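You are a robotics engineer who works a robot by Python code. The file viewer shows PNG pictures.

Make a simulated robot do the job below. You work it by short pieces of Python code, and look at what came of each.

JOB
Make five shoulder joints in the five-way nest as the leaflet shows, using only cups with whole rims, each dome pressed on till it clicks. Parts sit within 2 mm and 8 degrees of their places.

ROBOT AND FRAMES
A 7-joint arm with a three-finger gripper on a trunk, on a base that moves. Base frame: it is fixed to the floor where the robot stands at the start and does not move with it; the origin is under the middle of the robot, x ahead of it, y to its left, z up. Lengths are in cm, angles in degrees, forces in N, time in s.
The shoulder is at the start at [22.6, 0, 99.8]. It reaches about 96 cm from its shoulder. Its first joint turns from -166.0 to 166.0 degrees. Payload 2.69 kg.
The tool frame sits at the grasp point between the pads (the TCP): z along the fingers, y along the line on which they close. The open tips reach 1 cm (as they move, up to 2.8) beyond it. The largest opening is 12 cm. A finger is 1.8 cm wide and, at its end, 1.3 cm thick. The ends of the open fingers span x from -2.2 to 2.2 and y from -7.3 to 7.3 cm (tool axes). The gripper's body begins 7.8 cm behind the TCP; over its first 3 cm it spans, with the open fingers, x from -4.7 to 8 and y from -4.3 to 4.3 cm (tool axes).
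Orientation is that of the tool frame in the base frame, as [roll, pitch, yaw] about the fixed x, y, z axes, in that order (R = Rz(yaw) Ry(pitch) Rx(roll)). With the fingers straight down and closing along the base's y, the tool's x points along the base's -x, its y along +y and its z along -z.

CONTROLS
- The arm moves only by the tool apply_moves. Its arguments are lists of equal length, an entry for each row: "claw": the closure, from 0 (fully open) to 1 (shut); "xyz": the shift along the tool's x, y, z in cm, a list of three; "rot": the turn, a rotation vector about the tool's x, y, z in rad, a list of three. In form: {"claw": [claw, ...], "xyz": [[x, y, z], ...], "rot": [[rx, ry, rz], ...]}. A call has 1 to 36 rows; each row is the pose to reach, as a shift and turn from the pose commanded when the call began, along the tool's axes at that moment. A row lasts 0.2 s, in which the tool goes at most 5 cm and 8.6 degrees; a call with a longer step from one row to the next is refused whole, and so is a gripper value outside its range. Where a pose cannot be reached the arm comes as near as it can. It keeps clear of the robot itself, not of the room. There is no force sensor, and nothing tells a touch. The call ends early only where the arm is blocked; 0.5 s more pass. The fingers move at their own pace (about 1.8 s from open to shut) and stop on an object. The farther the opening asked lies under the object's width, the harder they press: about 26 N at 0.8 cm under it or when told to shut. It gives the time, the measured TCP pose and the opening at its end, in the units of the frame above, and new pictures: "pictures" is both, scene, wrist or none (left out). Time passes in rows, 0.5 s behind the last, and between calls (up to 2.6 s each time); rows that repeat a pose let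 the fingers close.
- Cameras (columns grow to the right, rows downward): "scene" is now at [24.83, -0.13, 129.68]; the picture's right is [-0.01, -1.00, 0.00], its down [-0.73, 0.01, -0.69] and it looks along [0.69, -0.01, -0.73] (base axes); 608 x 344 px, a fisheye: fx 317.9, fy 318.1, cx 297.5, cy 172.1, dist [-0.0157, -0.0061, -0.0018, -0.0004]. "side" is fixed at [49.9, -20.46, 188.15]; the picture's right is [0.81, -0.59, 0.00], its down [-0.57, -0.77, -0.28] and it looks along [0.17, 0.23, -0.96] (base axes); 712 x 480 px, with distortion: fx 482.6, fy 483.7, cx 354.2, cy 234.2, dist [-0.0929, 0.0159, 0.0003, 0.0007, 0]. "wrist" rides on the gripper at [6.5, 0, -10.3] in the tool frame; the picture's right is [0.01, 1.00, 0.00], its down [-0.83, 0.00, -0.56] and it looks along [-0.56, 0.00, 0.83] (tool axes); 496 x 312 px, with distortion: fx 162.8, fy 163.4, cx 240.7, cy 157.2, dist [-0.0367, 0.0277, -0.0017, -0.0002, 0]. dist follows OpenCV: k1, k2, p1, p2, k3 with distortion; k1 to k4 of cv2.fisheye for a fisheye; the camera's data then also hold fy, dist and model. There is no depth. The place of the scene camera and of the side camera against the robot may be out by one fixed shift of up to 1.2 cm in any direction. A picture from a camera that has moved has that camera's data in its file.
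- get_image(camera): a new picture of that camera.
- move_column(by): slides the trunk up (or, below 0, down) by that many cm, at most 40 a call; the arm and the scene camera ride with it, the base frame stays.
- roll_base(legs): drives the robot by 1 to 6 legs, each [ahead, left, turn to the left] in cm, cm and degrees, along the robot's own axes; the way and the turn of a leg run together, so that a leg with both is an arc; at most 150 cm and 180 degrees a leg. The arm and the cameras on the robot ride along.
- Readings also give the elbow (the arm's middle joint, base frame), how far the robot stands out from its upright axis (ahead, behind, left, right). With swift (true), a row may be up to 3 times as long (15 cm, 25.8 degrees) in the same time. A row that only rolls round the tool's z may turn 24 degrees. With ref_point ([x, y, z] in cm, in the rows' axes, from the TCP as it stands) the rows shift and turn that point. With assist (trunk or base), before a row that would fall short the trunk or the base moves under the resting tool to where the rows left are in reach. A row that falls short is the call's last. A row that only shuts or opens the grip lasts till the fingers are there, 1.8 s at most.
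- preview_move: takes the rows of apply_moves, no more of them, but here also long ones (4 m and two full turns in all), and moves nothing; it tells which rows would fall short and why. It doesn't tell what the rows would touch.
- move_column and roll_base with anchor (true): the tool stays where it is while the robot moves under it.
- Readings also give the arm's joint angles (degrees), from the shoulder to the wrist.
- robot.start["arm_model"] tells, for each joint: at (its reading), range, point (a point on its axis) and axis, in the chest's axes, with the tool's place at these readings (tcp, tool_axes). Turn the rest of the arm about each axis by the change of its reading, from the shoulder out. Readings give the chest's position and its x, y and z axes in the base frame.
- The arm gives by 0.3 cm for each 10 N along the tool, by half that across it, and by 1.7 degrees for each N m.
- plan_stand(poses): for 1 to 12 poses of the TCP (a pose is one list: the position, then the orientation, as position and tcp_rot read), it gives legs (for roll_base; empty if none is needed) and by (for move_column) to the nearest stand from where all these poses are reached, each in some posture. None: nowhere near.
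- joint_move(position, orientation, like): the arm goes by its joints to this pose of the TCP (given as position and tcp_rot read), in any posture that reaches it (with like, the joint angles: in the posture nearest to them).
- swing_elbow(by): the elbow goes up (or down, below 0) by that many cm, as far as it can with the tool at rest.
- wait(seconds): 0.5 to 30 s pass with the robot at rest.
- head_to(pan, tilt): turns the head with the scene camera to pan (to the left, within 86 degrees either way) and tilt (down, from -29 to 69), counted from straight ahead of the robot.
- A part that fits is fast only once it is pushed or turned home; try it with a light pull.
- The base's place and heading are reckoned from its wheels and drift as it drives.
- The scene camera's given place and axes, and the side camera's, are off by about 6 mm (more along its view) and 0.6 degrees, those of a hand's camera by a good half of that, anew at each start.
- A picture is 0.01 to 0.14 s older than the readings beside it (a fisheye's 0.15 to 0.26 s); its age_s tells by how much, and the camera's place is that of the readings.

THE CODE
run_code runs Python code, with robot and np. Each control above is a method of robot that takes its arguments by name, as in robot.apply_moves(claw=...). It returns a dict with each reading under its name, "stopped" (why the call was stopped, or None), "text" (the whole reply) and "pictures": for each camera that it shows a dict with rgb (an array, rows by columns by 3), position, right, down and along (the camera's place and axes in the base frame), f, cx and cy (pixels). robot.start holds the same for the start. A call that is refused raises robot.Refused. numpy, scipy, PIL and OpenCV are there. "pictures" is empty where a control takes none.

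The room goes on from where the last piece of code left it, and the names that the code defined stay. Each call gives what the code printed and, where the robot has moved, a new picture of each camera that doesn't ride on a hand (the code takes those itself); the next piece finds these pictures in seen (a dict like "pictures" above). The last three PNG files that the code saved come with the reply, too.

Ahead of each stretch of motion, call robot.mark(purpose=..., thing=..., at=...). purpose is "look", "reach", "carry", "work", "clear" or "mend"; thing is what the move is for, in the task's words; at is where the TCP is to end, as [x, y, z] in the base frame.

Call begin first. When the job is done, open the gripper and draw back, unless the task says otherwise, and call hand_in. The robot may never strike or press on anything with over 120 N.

Request:
begin()

```text
The code runs in /workdir/runs/start0.
t: 0.0
position: [38.09, 27.98, 102.32]
tcp_rot: [180.0, 0.1, 179.9]
width: 11.98
joint angles: [8.5, 112.0, -56.4, 121.9, -52.8, 103.8, -55.3]
elbow: [55.08, -1.86, 115.11]
trunk travel left (down, up): [-57.5, 3.8]
robot x, y, heading: [-0.02, 0.18, -0.2]
stands out: [63.1, 30.6, 36.2, 30.6]
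chest position: [12.55, 0.03, 99.69]
chest axes: [[1.0, 0.0, 0.0], [0.0, 1.0, 0.0], [0.0, 0.0, 1.0]]
head pan, tilt: [-0.8, 46.6]
at 0 s; pictures: scene, side
```

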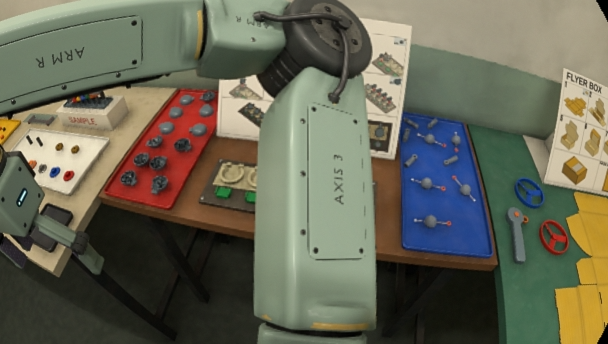

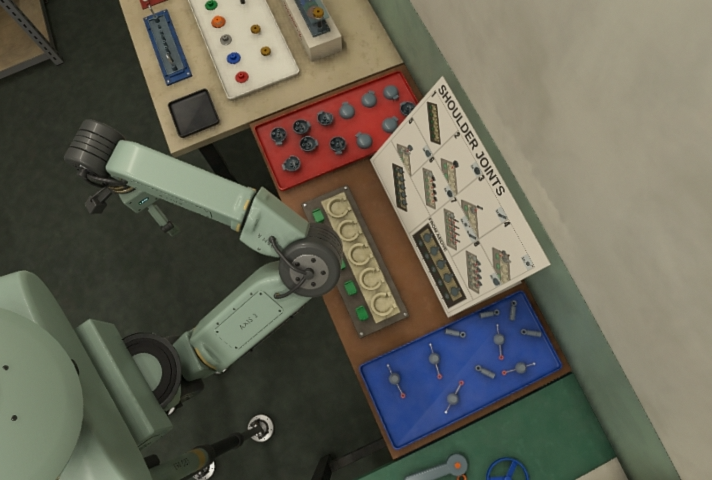

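```python
import json, os
from PIL import Image
print(robot.start.keys())
for k,v in robot.start.items():
    if k not in('pictures',): print(k, v)
for k,v in robot.start['pictures'].items():
    print(k, {a:(b if a!='rgb' else b.shape) for a,b in v.items()})
print([m for m in dir(robot) if not m.startswith('_')])
def save(img,name,box=None,s=1):
    im=Image.fromarray(np.asarray(img).astype(np.uint8))
    if box: im=im.crop(box)
    if s!=1: im=im.resize((int(im.width*s),int(im.height*s)),Image.LANCZOS)
    im.save(name); return name
P=robot.start['pictures']
save(P['side']['rgb'],'a.png',(350,60,570,330),5)
save(P['side']['rgb'],'b.png',(230,50,450,350),4)
w=robot.get_image(camera='wrist')
print(w.keys())
```

```text
dict_keys(['stopped', 'text', 't', 'position', 'tcp_rot', 'width', 'joint angles', 'elbow', 'trunk travel left (down, up)', 'robot x, y, heading', 'stands out', 'chest position', 'chest axes', 'head pan, tilt', 'pictures', 'arm_model'])
stopped None
text t: 0.0
position: [38.09, 27.98, 102.32]
tcp_rot: [180.0, 0.1, 179.9]
width: 11.98
joint angles: [8.5, 112.0, -56.4, 121.9, -52.8, 103.8, -55.3]
elbow: [55.08, -1.86, 115.11]
trunk travel left (down, up): [-57.5, 3.8]
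robot x, y, heading: [-0.02, 0.18, -0.2]
stands out: [63.1, 30.6, 36.2, 30.6]
chest position: [12.55, 0.03, 99.69]
chest axes: [[1.0, 0.0, 0.0], [0.0, 1.0, 0.0], [0.0, 0.0, 1.0]]
head pan, tilt: [-0.8, 46.6]
t 0.0
position [38.09, 27.98, 102.32]
tcp_rot [180.0, 0.1, 179.9]
width 11.98
joint angles [8.5, 112.0, -56.4, 121.9, -52.8, 103.8, -55.3]
elbow [55.08, -1.86, 115.11]
trunk travel left (down, up) [-57.5, 3.8]
robot x, y, heading [-0.02, 0.18, -0.2]
stands out [63.1, 30.6, 36.2, 30.6]
chest position [12.55, 0.03, 99.69]
chest axes [[1.0, 0.0, 0.0], [0.0, 1.0, 0.0], [0.0, 0.0, 1.0]]
head pan, tilt [-0.8, 46.6]
arm_model {'at': [8.48, 111.97, -56.38, 121.89, -52.8, 103.81, -55.27], 'range': [[-164.0, 164.0], [-66.0, 124.0], [-147.0, 147.0], [2.0, 147.0], [-164.0, 164.0], [-115.0, 115.0], [-172.0, 172.0]], 'point': [[10.0, 0.0, 10.0], [10.0, 0.0, 0.0], [19.91, -1.48, 4.04], [42.73, -1.91, 15.28], [38.94, 8.46, 20.1], [25.37, 27.98, 25.94], [25.39, 27.99, 18.94]], 'axis': [[0.0, 0.0, -1.0], [-0.1475, -0.9891, 0.0], [0.9172, -0.1368, 0.3741], [-0.3898, -0.5017, 0.7723], [-0.5543, 0.7975, 0.2383], [-0.8215, -0.5703, -0.0023], [0.002, 0.001, -1.0]], 'slides': [False, False, False, False, False, False, False], 'tcp': [25.42, 28.01, 2.4], 'tool_axes': [[-1.0, -0.0006, -0.0021], [-0.0006, 1.0, 0.001], [0.002, 0.001, -1.0]]}
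scene {'position': array([ 24.83,  -0.13, 129.68]), 'right': array([-0.0143, -0.9999,  0.    ]), 'down': array([-0.7266,  0.0104, -0.687 ]), 'along': array([ 0.6869, -0.0098, -0.7267]), 'f': 317.9, 'cx': 297.5, 'cy': 172.1, 'fy': 318.1, 'dist': array([-0.0157, -0.0061, -0.0018, -0.0004]), 'model': 'fisheye', 'age_s': 0.222, 'rgb': (344, 608, 3)}
wrist {'position': array([ 31.53,  27.99, 112.46]), 'right': array([-0.0069,  1.    ,  0.0021]), 'down': array([0.8299, 0.0046, 0.5578]), 'along': array([ 0.5578,  0.0055, -0.83  ]), 'f': 162.8, 'cx': 240.7, 'cy': 157.2, 'fy': 163.4, 'dist': array([-0.0367,  0.0277, -0.0017, -0.0002,  0.    ]), 'model': 'radial', 'age_s': 0.03, 'rgb': (312, 496, 3)}
side {'position': array([ 49.9 , -20.46, 188.15]), 'right': array([ 0.8075, -0.5899,  0.    ]), 'down': array([-0.5654, -0.774 , -0.285 ]), 'along': array([ 0.1681,  0.2301, -0.9585]), 'f': 482.6, 'cx': 354.2, 'cy': 234.2, 'fy': 483.7, 'dist': array([-0.0929,  0.0159,  0.0003,  0.0007,  0.    ]), 'model': 'radial', 'age_s': 0.024, 'rgb': (480, 712, 3)}
['Refused', 'start']
dict_keys(['stopped', 'text', 'taken', 'pictures'])
at 0 s; pictures: a.png, b.png
```

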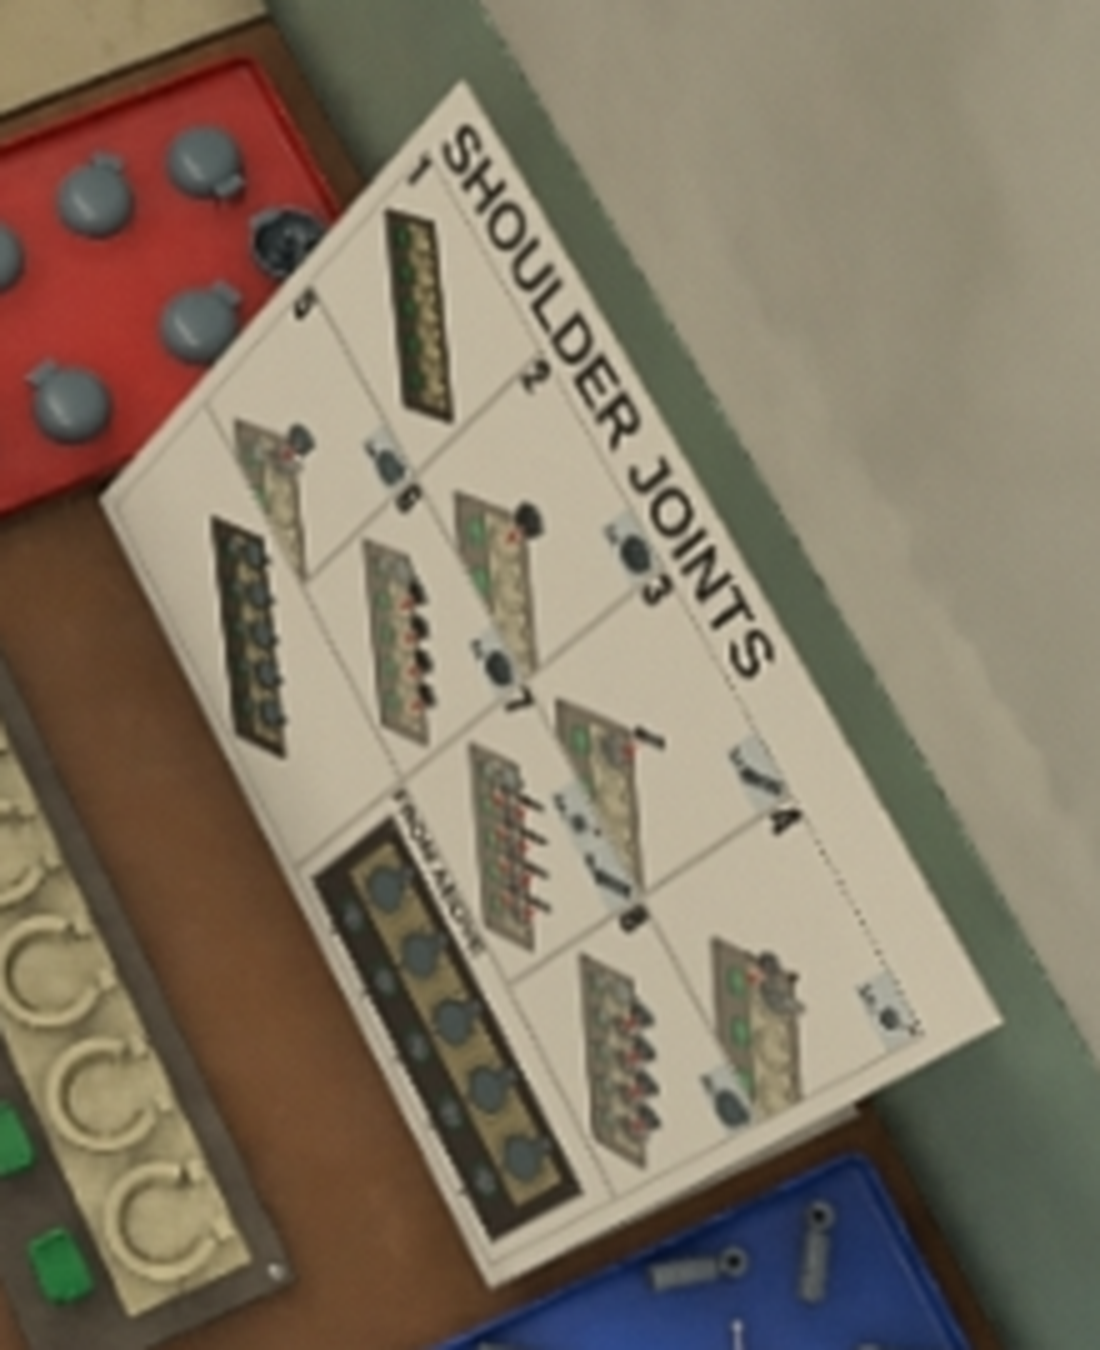

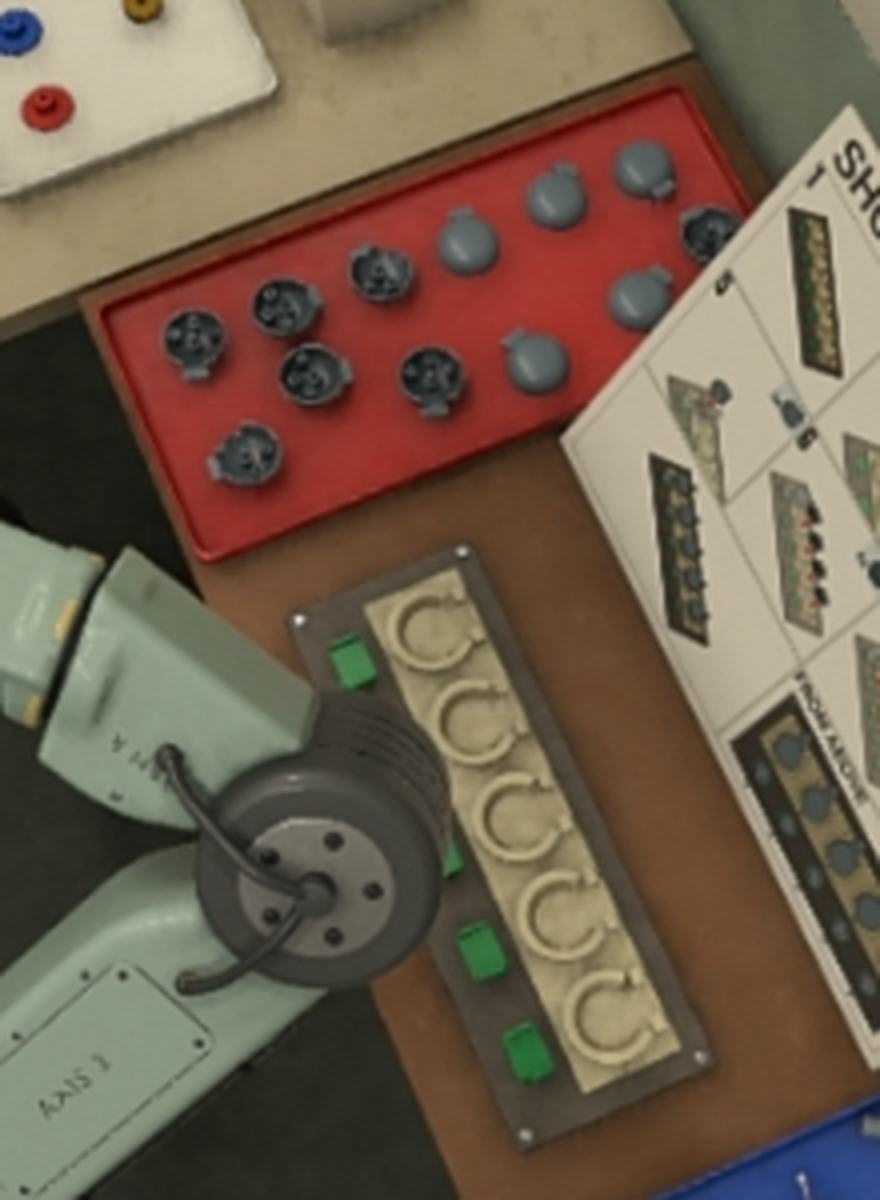

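```python
save(w['pictures']['wrist']['rgb'],'a.png',None,2.5)
save(P['scene']['rgb'],'b.png',None,2.5)
save(P['side']['rgb'],'c.png',(340,280,590,460),5)
print(w['text'])
```

```text
taken
at 0 s; pictures: a.png, b.png, c.png
```

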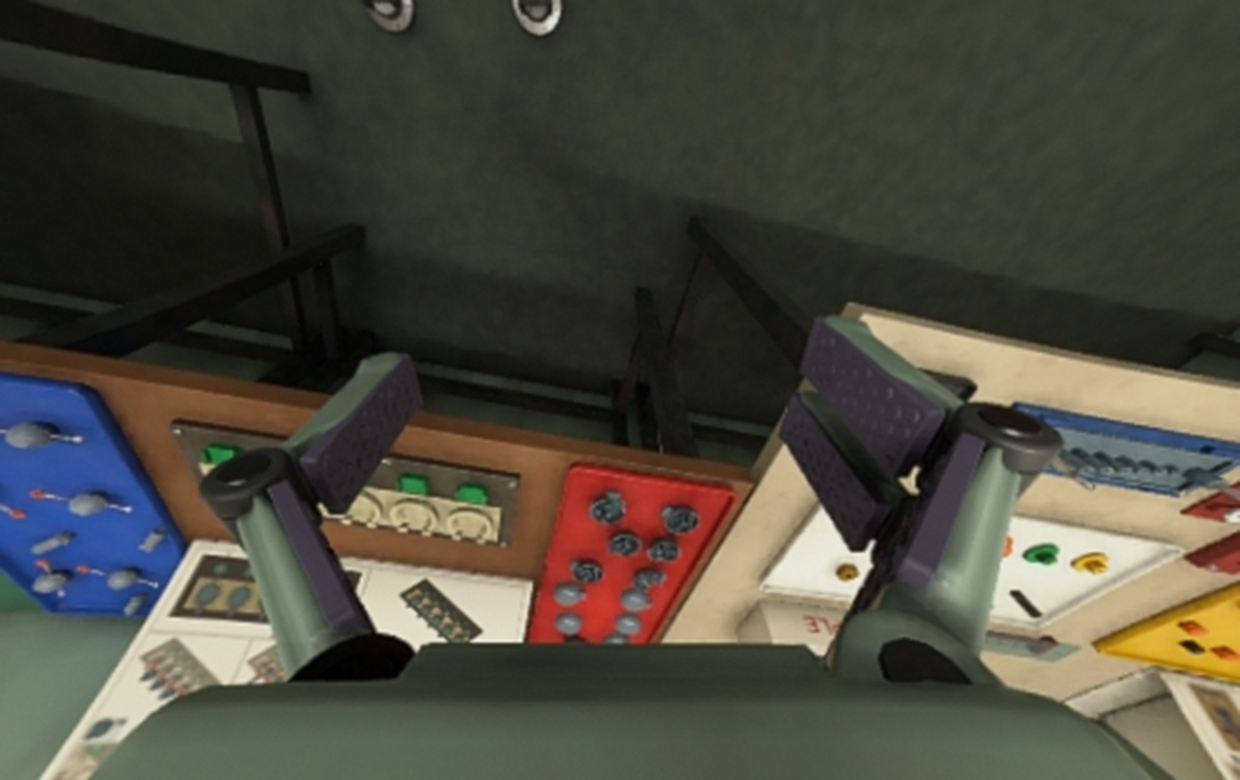

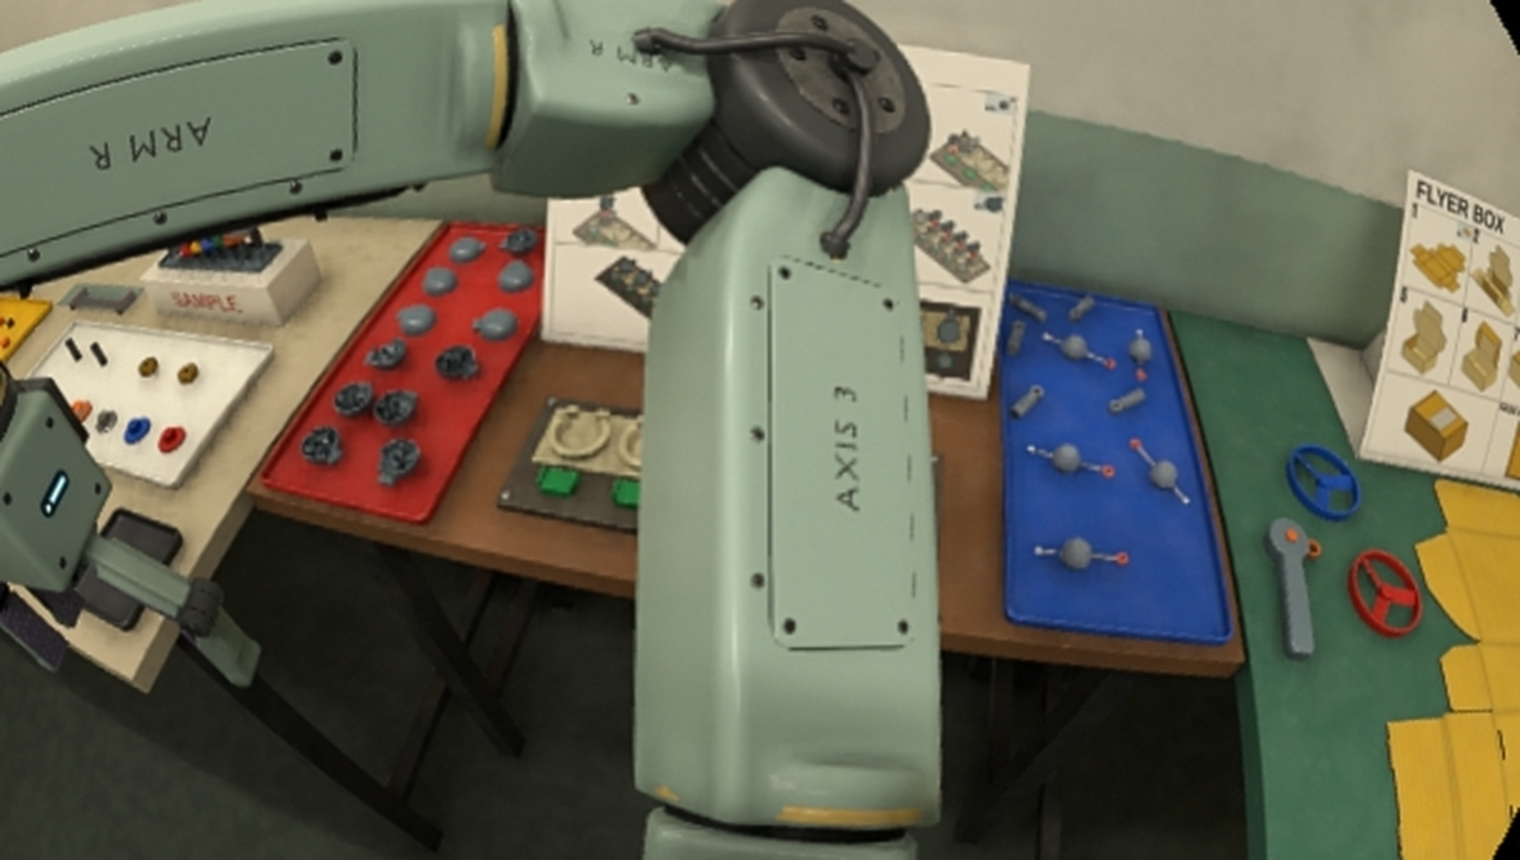

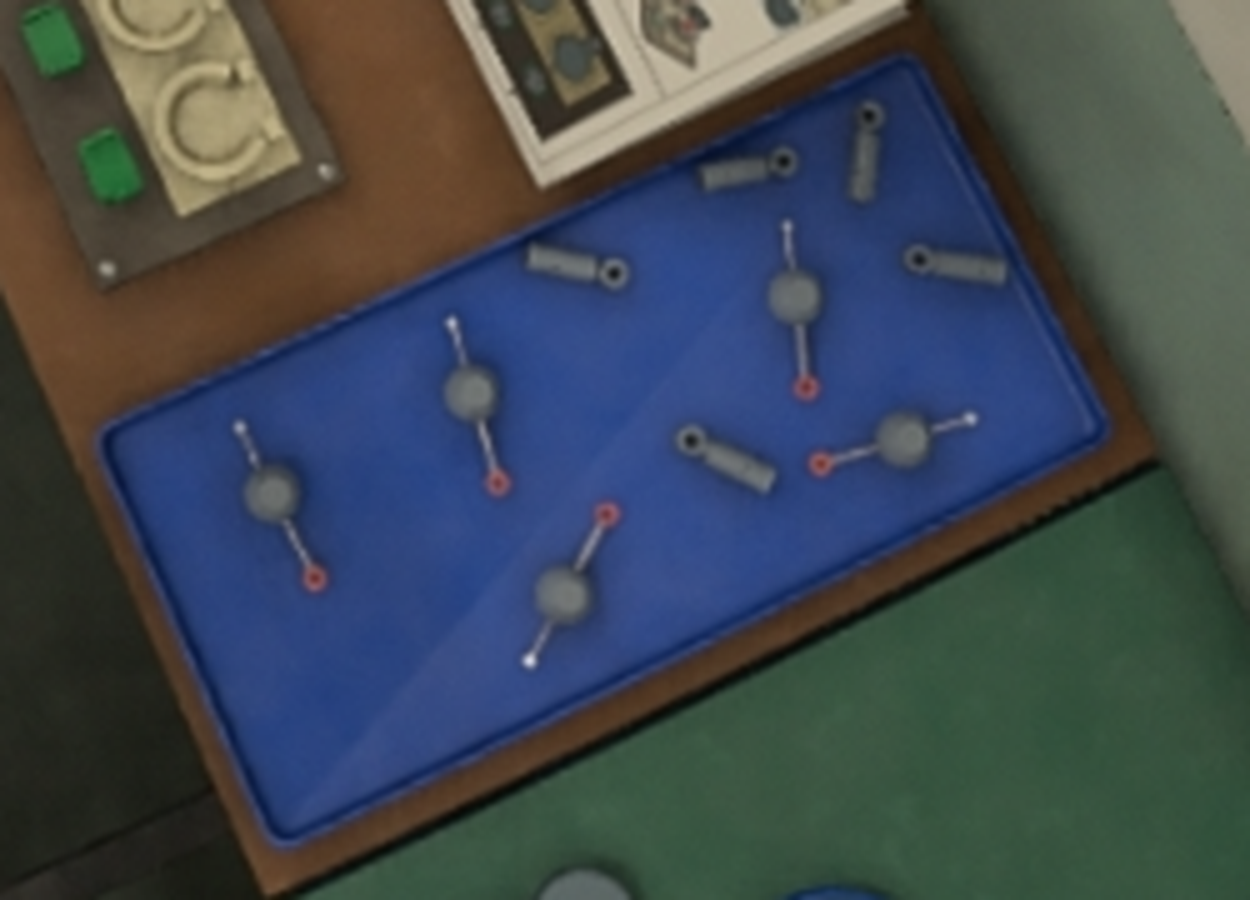

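```python
import cv2
from scipy.spatial.transform import Rotation as Rot
def Kmat(c): return np.array([[c['f'],0,c['cx']],[0,c.get('fy',c['f']),c['cy']],[0,0,1.]])
def camR(c):
    M=np.array([c['right'],c['down'],c['along']],float)
    U,_,Vt=np.linalg.svd(M); return U@Vt
def rays(c,uv):
    uv=np.asarray(uv,float).reshape(-1,1,2)
    if c['model']=='fisheye': n=cv2.fisheye.undistortPoints(uv,Kmat(c),np.array(c['dist'],float))
    else: n=cv2.undistortPointsIter(uv,Kmat(c),np.array(c['dist'],float),None,None,(cv2.TERM_CRITERIA_COUNT|cv2.TERM_CRITERIA_EPS,50,1e-9))
    n=n.reshape(-1,2); d=np.c_[n,np.ones(len(n))]@camR(c)
    return d/np.linalg.norm(d,axis=1)[:,None]
def proj(c,X):
    X=np.asarray(X,float).reshape(-1,3); Xc=(X-c['position'])@camR(c).T
    x=Xc[:,0]/Xc[:,2]; y=Xc[:,1]/Xc[:,2]; d=c['dist']
    if c['model']=='fisheye':
        r=np.hypot(Xc[:,0],Xc[:,1]); th=np.arctan2(r,Xc[:,2]); td=th*(1+d[0]*th**2+d[1]*th**4+d[2]*th**6+d[3]*th**8)
        s=td/np.maximum(r,1e-9); xd=Xc[:,0]*s; yd=Xc[:,1]*s
    else:
        r2=x*x+y*y; k=1+d[0]*r2+d[1]*r2**2+d[4]*r2**3
        xd=x*k+2*d[2]*x*y+d[3]*(r2+2*x*x); yd=y*k+d[2]*(r2+2*y*y)+2*d[3]*x*y
    return np.c_[c['f']*xd+c['cx'],c.get('fy',c['f'])*yd+c['cy']]
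def onz(c,uv,z):
    d=rays(c,uv); t=(z-c['position'][2])/d[:,2]; return c['position']+d*t[:,None]
def tri(*obs):
    A=np.zeros((3,3)); b=np.zeros(3); L=[]
    for c,uv in obs:
        d=rays(c,uv)[0]; M=np.eye(3)-np.outer(d,d); A+=M; b+=M@c['position']; L.append((M,c['position']))
    X=np.linalg.solve(A,b); return X,[round(float(np.linalg.norm(M@(X-p))),2) for M,p in L]
np.set_printoptions(precision=2,suppress=True,linewidth=160)
S0,C0,W0=P['side'],P['scene'],w['pictures']['wrist']
def sb(u,v): return (230+u/4-.375,50+v/4-.375)
def sc(u,v): return (340+u/5-.4,280+v/5-.4)
def sa(u,v): return (350+u/5-.4,60+v/5-.4)
def cb(u,v): return (u/2.5-.3,v/2.5-.3)
print('screw NL',tri((S0,sb(299,621)),(C0,cb(506,494))),tri((S0,sb(299,621)),(W0,cb(513,484))))
print('screw FL',tri((S0,sb(462,551)),(C0,cb(553,402))))
print('screw NR',tri((S0,sb(526,1136)),(W0,cb(178,430))))
print('ball1',tri((S0,sc(271,493)),(C0,cb(1076,552))),tri((S0,sc(271,493)),(W0,cb(30,434))))
print('ring1',tri((S0,sc(314,578)),(C0,cb(1122,558))))
print('ball2',tri((S0,sc(470,392)),(C0,cb(1067,458))))
print('ball4',tri((S0,sc(795,297)),(C0,cb(1074,347))))
print('leaf TR',tri((S0,sa(1003,1022)),(C0,cb(1029,66))))
print('leaf BR',tri((S0,sa(492,1287)),(C0,cb(988,399))))
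print('leaf BL',tri((S0,sa(101,497)),(C0,cb(542,340))))
print('cup',tri((S0,sb(248,455)),(C0,cb(400,457))))
print('dome',tri((S0,sb(538,363)),(C0,cb(498,323))))
```

```text
screw NL (array([63.33, 18.  , 81.89]), [0.27, 0.27]) (array([63.66, 18.28, 81.5 ]), [0.49, 0.49])
screw FL (array([73.6 , 15.76, 81.98]), [0.15, 0.15])
screw NR (array([ 56.81, -13.8 ,  81.27]), [0.32, 0.32])
ball1 (array([ 56.42, -25.7 ,  82.56]), [0.1, 0.1]) (array([ 56.77, -25.54,  81.92]), [0.27, 0.27])
ring1 (array([ 55.74, -29.59,  82.39]), [0.16, 0.16])
ball2 (array([ 65.74, -27.47,  82.83]), [0.16, 0.16])
ball4 (array([ 79.55, -32.67,  83.14]), [0.06, 0.06])
leaf TR (array([ 88.29, -25.48, 107.7 ]), [0.04, 0.04])
leaf BR (array([ 73.99, -22.54,  81.61]), [0.15, 0.15])
leaf BL (array([82.92, 18.49, 81.29]), [0.17, 0.17])
cup (array([66.7 , 28.2 , 82.59]), [0.2, 0.2])
dome (array([84.45, 23.02, 82.36]), [0.27, 0.27])
at 0 s; pictures: none, as the robot has not moved
```

```python
def avg(cam,n=8):
    L=[robot.get_image(camera=cam)['pictures'][cam] for i in range(n)]
    c=dict(L[-1]); c['rgb']=np.mean([l['rgb'].astype(np.float32) for l in L],0); return c
def rect(c,O,ex,ey,wd,ht,res,interp=cv2.INTER_CUBIC):
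    xs=np.arange(0,wd,1/res); ys=np.arange(0,ht,1/res)
    X=np.asarray(O)+xs[None,:,None]*np.asarray(ex)+ys[:,None,None]*np.asarray(ey)
    uv=proj(c,X.reshape(-1,3)).reshape(len(ys),len(xs),2).astype(np.float32)
    return np.clip(cv2.remap(c['rgb'].astype(np.float32),uv[...,0],uv[...,1],interp),0,255)
def sharp(img,sig,amt):
    img=img.astype(np.float32); return np.clip(img+amt*(img-cv2.GaussianBlur(img,(0,0),sig)),0,255)
S1=avg('side',16)
BL=np.array([82.92,18.49,81.45]);BR=np.array([73.99,-22.54,81.45]);TR=np.array([88.29,-25.48,107.7])
lex=(BR-BL);LW=np.linalg.norm(lex);lex/=LW; ley=BR-TR; ley-=lex*(ley@lex);LH=np.linalg.norm(ley);ley/=LH
TL=BL-ley*LH
print(LW,LH,lex,ley,TL)
S1s=dict(S1);S1s['rgb']=sharp(S1['rgb'],1.0,1.0)
save(rect(S1s,TL,lex,ley,LW,LH,35),'a.png')
```

```text
41.99054417365891 30.036107349480517 [-0.21 -0.98  0.  ] [-0.47  0.1  -0.87] [ 97.18  15.39 107.7 ]
at 0 s; pictures: a.png
```

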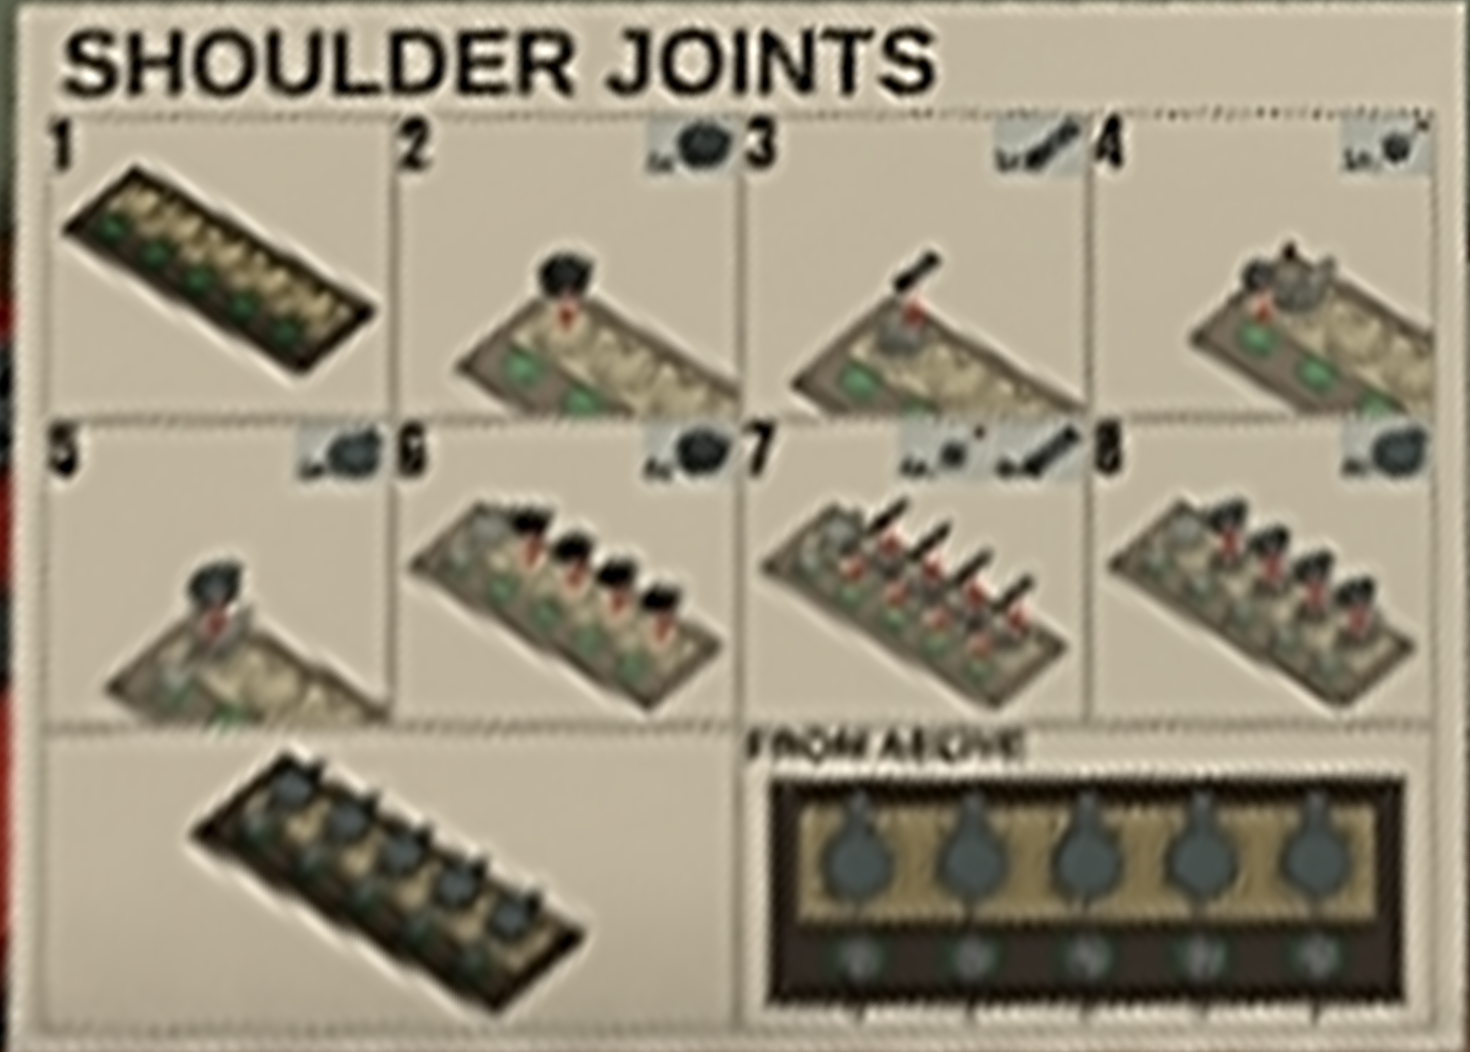

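```python
from PIL import ImageDraw
def topmap(c,x0,x1,y0,y1,z,res,grid=5,name='a.png',sh=None):
    cc=dict(c)
    if sh: cc['rgb']=sharp(c['rgb'],*sh)
    img=rect(cc,[x1,y1,z],[0,-1,0],[-1,0,0],y1-y0,x1-x0,res)
    im=Image.fromarray(img.astype(np.uint8)); d=ImageDraw.Draw(im)
    if grid:
        for x in np.arange(np.ceil(x0/grid)*grid,x1,grid):
            v=(x1-x)*res; d.line([(0,v),(10,v)],fill=(255,255,0)); d.text((12,v-5),'%g'%x,fill=(255,255,0))
            for y in np.arange(np.ceil(y0/grid)*grid,y1,grid):
                u=(y1-y)*res; d.line([(u-2,v),(u+2,v)],fill=(255,255,0)); d.line([(u,v-2),(u,v+2)],fill=(255,255,0))
        for y in np.arange(np.ceil(y0/grid)*grid,y1,grid):
            u=(y1-y)*res; d.line([(u,0),(u,10)],fill=(255,255,0)); d.text((u-5,12),'%g'%y,fill=(255,255,0))
    im.save(name); return im
topmap(S1,40,105,-55,50,82,14,name='a.png')
topmap(S1,62,100,15,42,82.8,35,name='b.png',sh=(1,0.8))
print(robot.start['arm_model'])
```

```text
{'at': [8.48, 111.97, -56.38, 121.89, -52.8, 103.81, -55.27], 'range': [[-164.0, 164.0], [-66.0, 124.0], [-147.0, 147.0], [2.0, 147.0], [-164.0, 164.0], [-115.0, 115.0], [-172.0, 172.0]], 'point': [[10.0, 0.0, 10.0], [10.0, 0.0, 0.0], [19.91, -1.48, 4.04], [42.73, -1.91, 15.28], [38.94, 8.46, 20.1], [25.37, 27.98, 25.94], [25.39, 27.99, 18.94]], 'axis': [[0.0, 0.0, -1.0], [-0.1475, -0.9891, 0.0], [0.9172, -0.1368, 0.3741], [-0.3898, -0.5017, 0.7723], [-0.5543, 0.7975, 0.2383], [-0.8215, -0.5703, -0.0023], [0.002, 0.001, -1.0]], 'slides': [False, False, False, False, False, False, False], 'tcp': [25.42, 28.01, 2.4], 'tool_axes': [[-1.0, -0.0006, -0.0021], [-0.0006, 1.0, 0.001], [0.002, 0.001, -1.0]]}
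at 0 s; pictures: a.png, b.png
```

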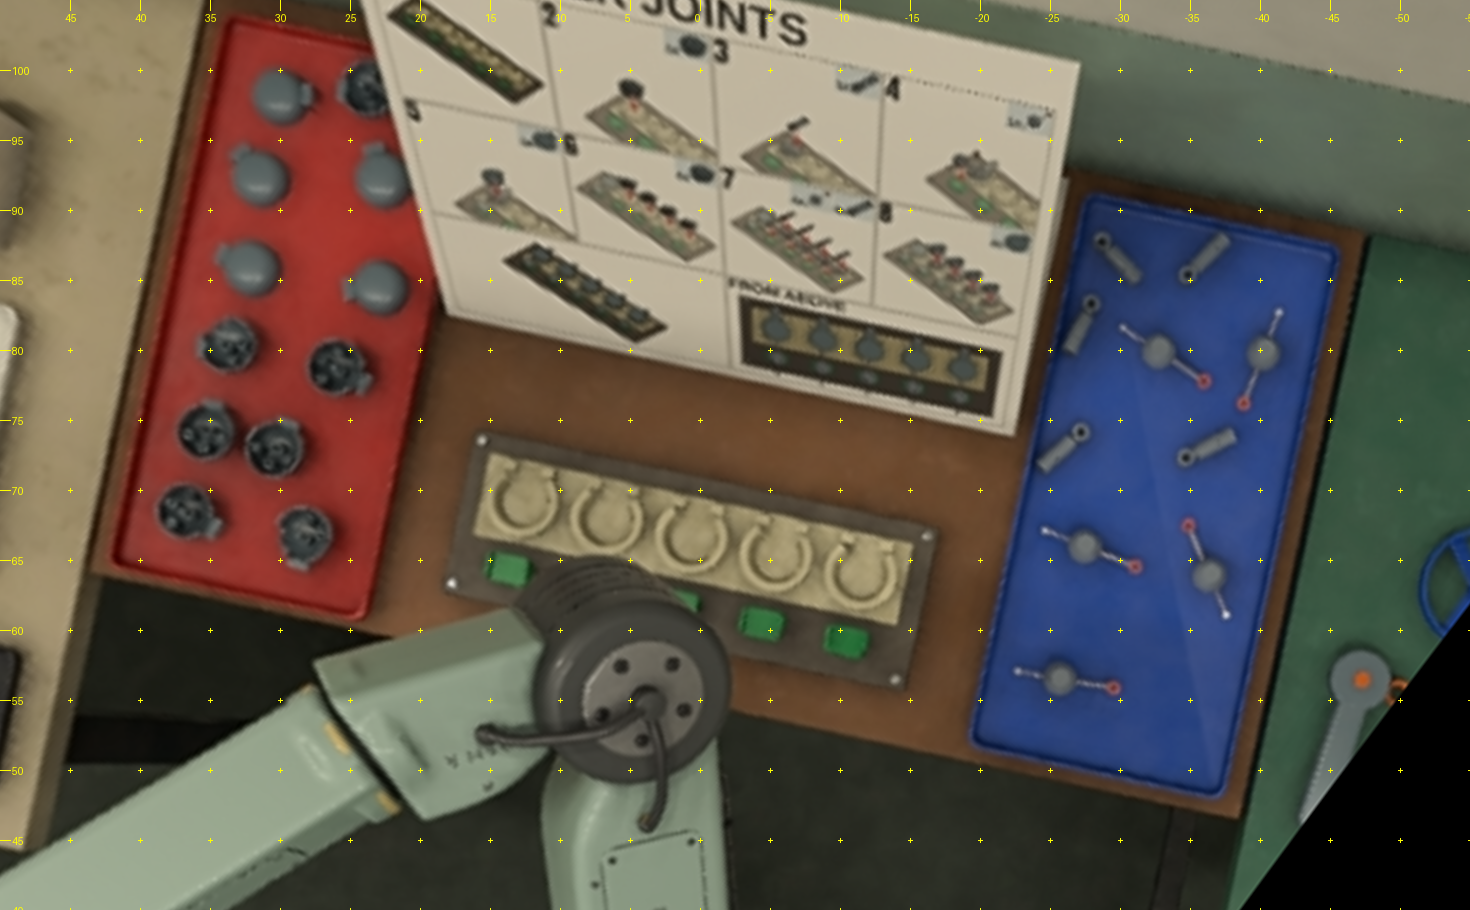

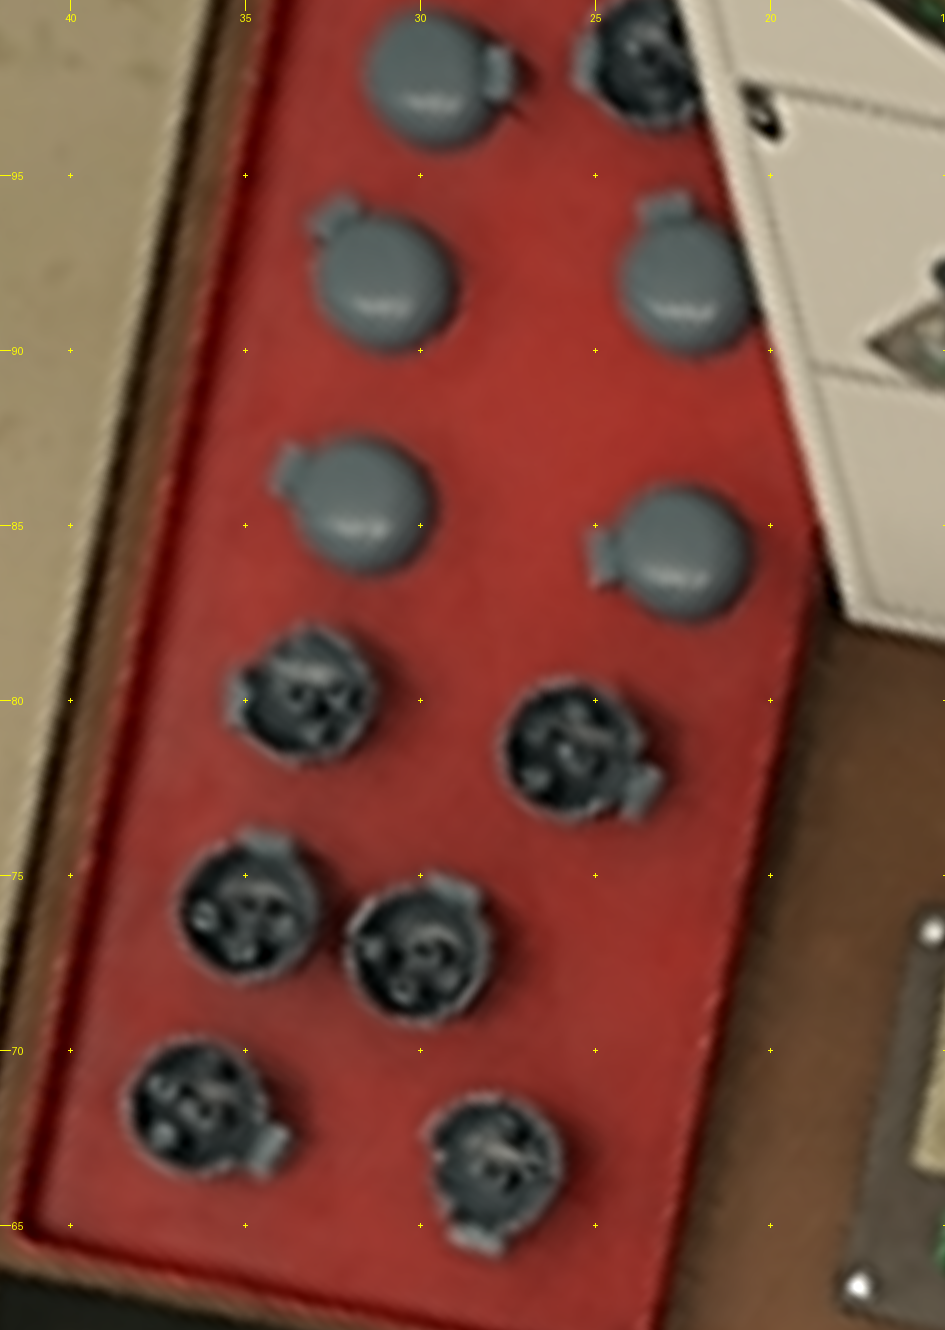

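```python
AM=robot.start['arm_model']
def fk(q,chest=np.zeros(3)):
    T=np.eye(4); pts=[]
    for i in range(7):
        a=np.array(AM['axis'][i]);a=a/np.linalg.norm(a);p=np.array(AM['point'][i])
        pts.append(T[:3,:3]@p+T[:3,3]+chest)
        R=Rot.from_rotvec(a*np.radians(q[i]-AM['at'][i])).as_matrix()
        Ti=np.eye(4);Ti[:3,:3]=R;Ti[:3,3]=p-R@p;T=T@Ti
    return T[:3,:3]@np.array(AM['tcp'])+T[:3,3]+chest, T[:3,:3]@np.array(AM['tool_axes']).T, pts
def Rpsi(psi,tilt=0):
    # psi: heading of the tool's -x (the way the hand camera looks), fingers down
    return Rot.from_euler('z',psi,degrees=True).as_matrix()@Rot.from_euler('y',-tilt,degrees=True).as_matrix()@np.diag([-1.,1,-1])
def rpy(R): return Rot.from_matrix(R).as_euler('xyz',degrees=True)
def Rof(r): return Rot.from_euler('xyz',r['tcp_rot'],degrees=True).as_matrix()
poses=[[97.8,29.6,85,*rpy(Rpsi(-90))],[98.3,23.2,85,*rpy(Rpsi(-90))],[86.5,-36,85,*rpy(Rpsi(-45))],[86.5,-30,85,*rpy(Rpsi(-135))],
 [56.5,-25.7,85,*rpy(Rpsi(-100))],[61.7,1.5,86,*rpy(Rpsi(-12))],[59,-10.5,86,*rpy(Rpsi(-12))],[69,12.6,86,*rpy(Rpsi(-12))],[68.4,36.4,85,*rpy(Rpsi(-122))]]
print(robot.plan_stand(poses=[[float(x) for x in p] for p in poses]))
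r=robot.preview_move(claw=[0],xyz=[[-30,0,10]],rot=[[0,0,0.2]]); print(r)
```

```text
{'stopped': None, 'text': 'legs: [[30.0, 7.5, 0.0], [0.0, 0.0, -15.0]]\nby: -20.0', 'legs': [[30.0, 7.5, 0.0], [0.0, 0.0, -15.0]], 'by': -20.0, 'pictures': {}}
{'stopped': None, 'text': 'every row is in reach', 'every row is in reach': '', 'pictures': {}}
at 0 s; pictures: scene, side
```

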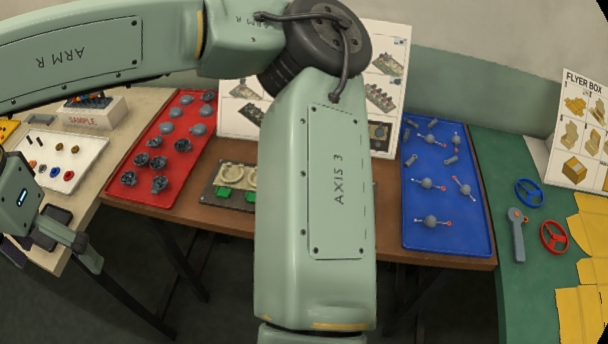

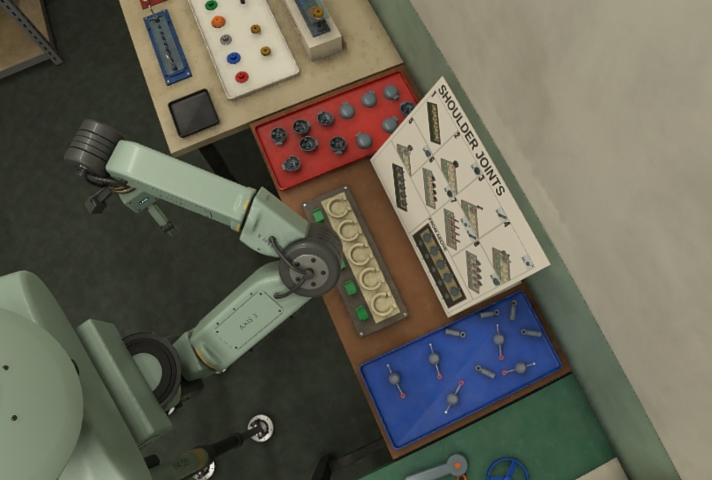

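```python
p0=np.array(robot.start['position']);R0=Rof(robot.start)
def rel(p,R,p0,R0): return (R0.T@(np.asarray(p)-p0)).tolist(), Rot.from_matrix(R0.T@R).as_rotvec().tolist()
for sh in ([12,3,0],[15,3,0]):
  print(sh)
  for p in poses:
    R=Rot.from_euler('xyz',p[3:],degrees=True).as_matrix()
    a,b=rel(np.array(p[:3])-sh,R,p0,R0)
    a1,b1=rel(np.array([55,10,95]),Rpsi(-50),p0,R0)
    r=robot.preview_move(claw=[0,0],xyz=[a1,a],rot=[b1,b]); print(np.array(p),r['text'])
```

```text
[12, 3, 0]
[  97.8   29.6   85.  -180.     0.    90. ] every row is in reach
[  98.3   23.2   85.  -180.     0.    90. ] every row is in reach
[ 86.5 -36.   85.  180.    0.  135. ] every row is in reach
[ 86.5 -30.   85.  180.    0.   45. ] every row is in reach
[ 56.5 -25.7  85.  180.    0.   80. ] every row is in reach
[  61.7    1.5   86.  -180.     0.   168. ] every row is in reach
[  59.   -10.5   86.  -180.     0.   168. ] every row is in reach
[  69.    12.6   86.  -180.     0.   168. ] every row is in reach
[ 68.4  36.4  85.  180.    0.   58. ] every row is in reach
[15, 3, 0]
[  97.8   29.6   85.  -180.     0.    90. ] every row is in reach
[  98.3   23.2   85.  -180.     0.    90. ] every row is in reach
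[ 86.5 -36.   85.  180.    0.  135. ] every row is in reach
[ 86.5 -30.   85.  180.    0.   45. ] every row is in reach
[ 56.5 -25.7  85.  180.    0.   80. ] every row is in reach
[  61.7    1.5   86.  -180.     0.   168. ] would fall short: row 2 (row 2: joint 4 at its end (1 is at the shoulder); short by 2.1 cm and 4.0 degrees; the last pose is in reach with the trunk moved by -5.0 cm; with assist the robot looks for a place from which the rows are in reach)
[  59.   -10.5   86.  -180.     0.   168. ] every row is in reach
[  69.    12.6   86.  -180.     0.   168. ] every row is in reach
[ 68.4  36.4  85.  180.    0.   58. ] every row is in reach
at 0 s; pictures: scene, side
```

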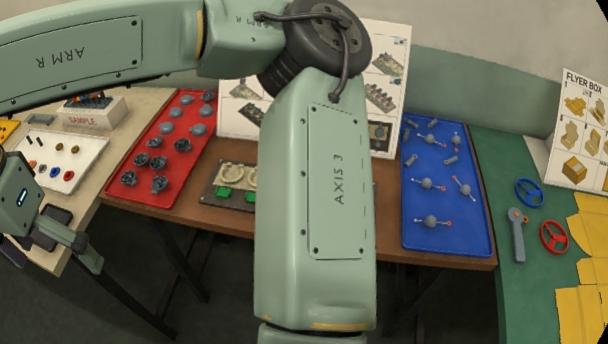

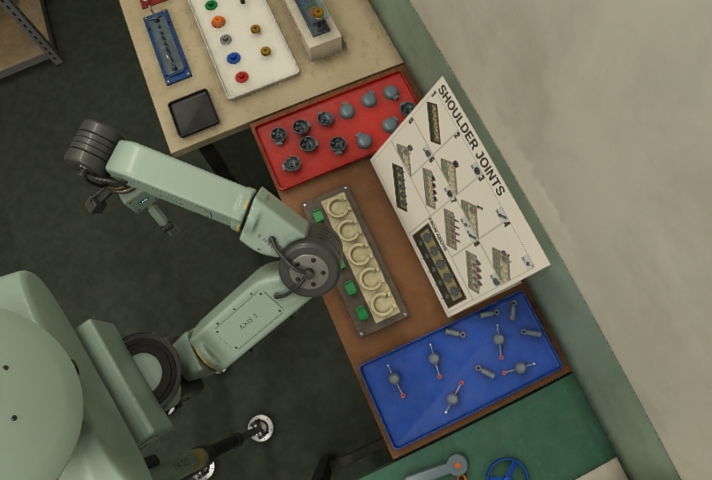

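```python
import time
robot.mark(purpose='reach',thing='cups in the red tray',at=[49.8,31,102.3])
r=robot.roll_base(legs=[[11.7,3,0]]); print(r['text'])
last=r
```

```text
t: 1.5
position: [49.55, 30.87, 102.09]
tcp_rot: [179.9, 0.1, 179.8]
width: 11.98
joint angles: [8.5, 112.0, -56.4, 121.9, -52.8, 103.8, -55.3]
elbow: [66.94, 1.0, 115.18]
trunk travel left (down, up): [-57.5, 3.8]
robot x, y, heading: [11.53, 2.89, -0.4]
stands out: [63.2, 30.6, 36.2, 30.6]
chest position: [24.09, 2.94, 99.83]
chest axes: [[1.0, -0.0033, -0.0004], [0.0033, 1.0, 0.0], [0.0004, 0.0, 1.0]]
head pan, tilt: [-0.8, 46.6]
at 1 s; pictures: scene, side
```

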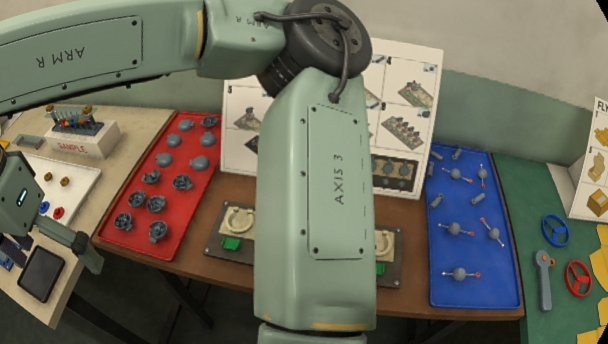

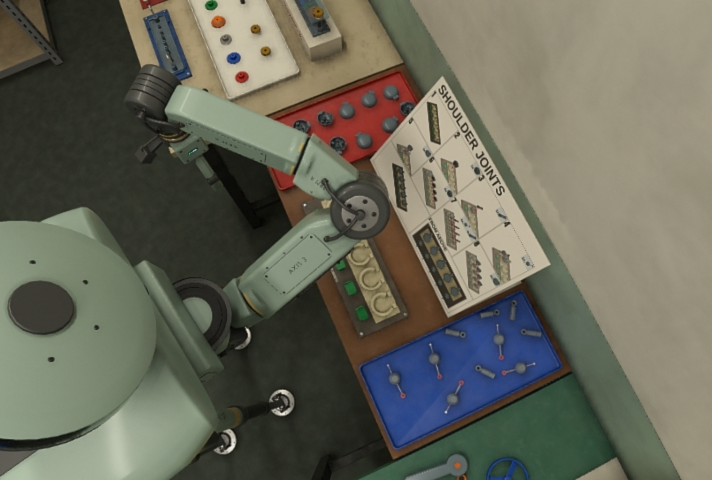

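```python
from scipy.spatial.transform import Slerp
CMD={'p':np.array([49.65,30.88,102.2]),'R':Rpsi(-0.2),'c':0.0}
LOG=[]; PICS={}
def snap(name,n=6):
    c=avg('wrist',n); c['cmd_p']=CMD['p'].copy(); c['cmd_R']=CMD['R'].copy()
    c['meas_p']=np.array(last['position']); c['meas_R']=Rof(last); c['width']=last['width']; c['q']=np.array(last['joint angles']); c['chest']=np.array(last['chest position'])
    PICS[name]=c; return c
def plan(wps,v=4.0,wdeg=8.0,acc=1.6,blend=2.5,vend=None):
    # wps: list of (p,R,claw); returns rows (p,R,claw) on a rounded path with eased speed
    W=[(CMD['p'],CMD['R'],CMD['c'])]+[(np.array(p,float),R,c) for p,R,c in wps]
    L=[]
    for a,b in zip(W[:-1],W[1:]):
        ang=np.degrees(Rot.from_matrix(a[1].T@b[1]).magnitude())
        L.append(max(np.linalg.norm(b[0]-a[0]),ang*v/wdeg,1e-3))
    s=np.r_[0,np.cumsum(L)]; tot=s[-1]
    Ps=np.array([x[0] for x in W]); Cs=np.array([x[2] for x in W]); sl=Slerp(s,Rot.from_matrix([x[1] for x in W]))
    def pos(t):
        p=np.array([np.interp(t,s,Ps[:,k]) for k in range(3)])
        for i in range(1,len(W)-1):
            b=min(blend,L[i-1]/2,L[i]/2)
            if abs(t-s[i])<b:
                u=(t-s[i]+b)/(2*b); A=Ps[i]+(Ps[i-1]-Ps[i])*b/L[i-1]; B=Ps[i]+(Ps[i+1]-Ps[i])*b/L[i]
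                p=(1-u)**2*A+2*u*(1-u)*Ps[i]+u*u*B
        return p
    ss=np.linspace(0,tot,400); ae=acc if vend is None else vend
    vv=np.minimum(v,np.minimum(np.sqrt(2*acc*ss+1e-4),np.sqrt(2*ae*(tot-ss)+1e-4)))
    tt=np.r_[0,np.cumsum(np.diff(ss)*2/(vv[1:]+vv[:-1]))]; n=max(1,int(np.ceil(tt[-1])))
    sr=np.interp(np.arange(1,n+1)*tt[-1]/n,tt,ss); sr[-1]=tot
    return [(pos(t),sl(min(t,tot)).as_matrix(),float(np.interp(t,s,Cs))) for t in sr]
def args(rows):
    X=[rel(p,R,CMD['p'],CMD['R']) for p,R,c in rows]
    return dict(claw=[float(np.clip(c,0,1)) for p,R,c in rows],xyz=[x[0] for x in X],rot=[x[1] for x in X])
def run(rows,quiet=False):
    global last
    assert len(rows)<=36,len(rows)
    r=robot.apply_moves(**args(rows)); last=r
    CMD['p'],CMD['R'],CMD['c']=rows[-1][0].copy(),rows[-1][1].copy(),rows[-1][2]
    e=np.array(r['position'])-CMD['p']; er=np.degrees(Rot.from_matrix(Rof(r)@CMD['R'].T).as_rotvec())
    LOG.append(dict(p=CMD['p'].copy(),R=CMD['R'].copy(),c=CMD['c'],r={k:v for k,v in r.items() if k!='pictures'}))
    if r['stopped']: print('STOPPED',r['text'])
    if not quiet: print('t',r['t'],'n',len(rows),'cmd',CMD['p'],'err',e,'rerr',er,'w',r['width'],'\n  q',r['joint angles'],'elbow',r['elbow'],'chest',r['chest position'])
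    return r
def go(wps,**k): return run(plan(wps,**k))
def pv(wps,**k):
    rows=plan(wps,**k); t=robot.preview_move(**args(rows[:36]))['text']; print(len(rows),t); return t
def cl(wd): return 1-wd/12.0
snap('start2')
robot.mark(purpose='reach',thing='cup with a whole rim',at=[70,30,91])
go([([70,30,91],Rpsi(-12),cl(9))])
c=snap('look1'); save(c['rgb'],'a.png',None,3)
print({k:v for k,v in c.items() if k!='rgb'})
```

```text
t 4.4 n 9 cmd [70. 30. 91.] err [-0.01  0.05 -0.13] rerr [ 0.31  0.03 -0.3 ] w 9.01 
  q [19.8, 103.2, -77.4, 109.8, -73.2, 96.8, -75.5] elbow [67.78, -6.12, 108.96] chest [24.08, 3.1, 100.17]
{'position': array([ 63.47,  31.25, 101.25]), 'right': array([0.21, 0.98, 0.  ]), 'down': array([ 0.81, -0.17,  0.56]), 'along': array([ 0.54, -0.11, -0.83]), 'f': 162.8, 'cx': 240.7, 'cy': 157.2, 'fy': 163.4, 'dist': array([-0.04,  0.03, -0.  , -0.  ,  0.  ]), 'model': 'radial', 'age_s': 0.048, 'cmd_p': array([70., 30., 91.]), 'cmd_R': array([[-0.98,  0.21,  0.  ],
       [ 0.21,  0.98,  0.  ],
       [ 0.  ,  0.  , -1.  ]]), 'meas_p': array([69.99, 30.05, 90.87]), 'meas_R': array([[-0.98,  0.21, -0.  ],
       [ 0.21,  0.98,  0.01],
       [ 0.  ,  0.01, -1.  ]]), 'width': 9.01, 'q': array([ 19.8, 103.2, -77.4, 109.8, -73.2,  96.8, -75.5]), 'chest': array([ 24.08,   3.1 , 100.17])}
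at 4 s; pictures: scene, side, a.png
```

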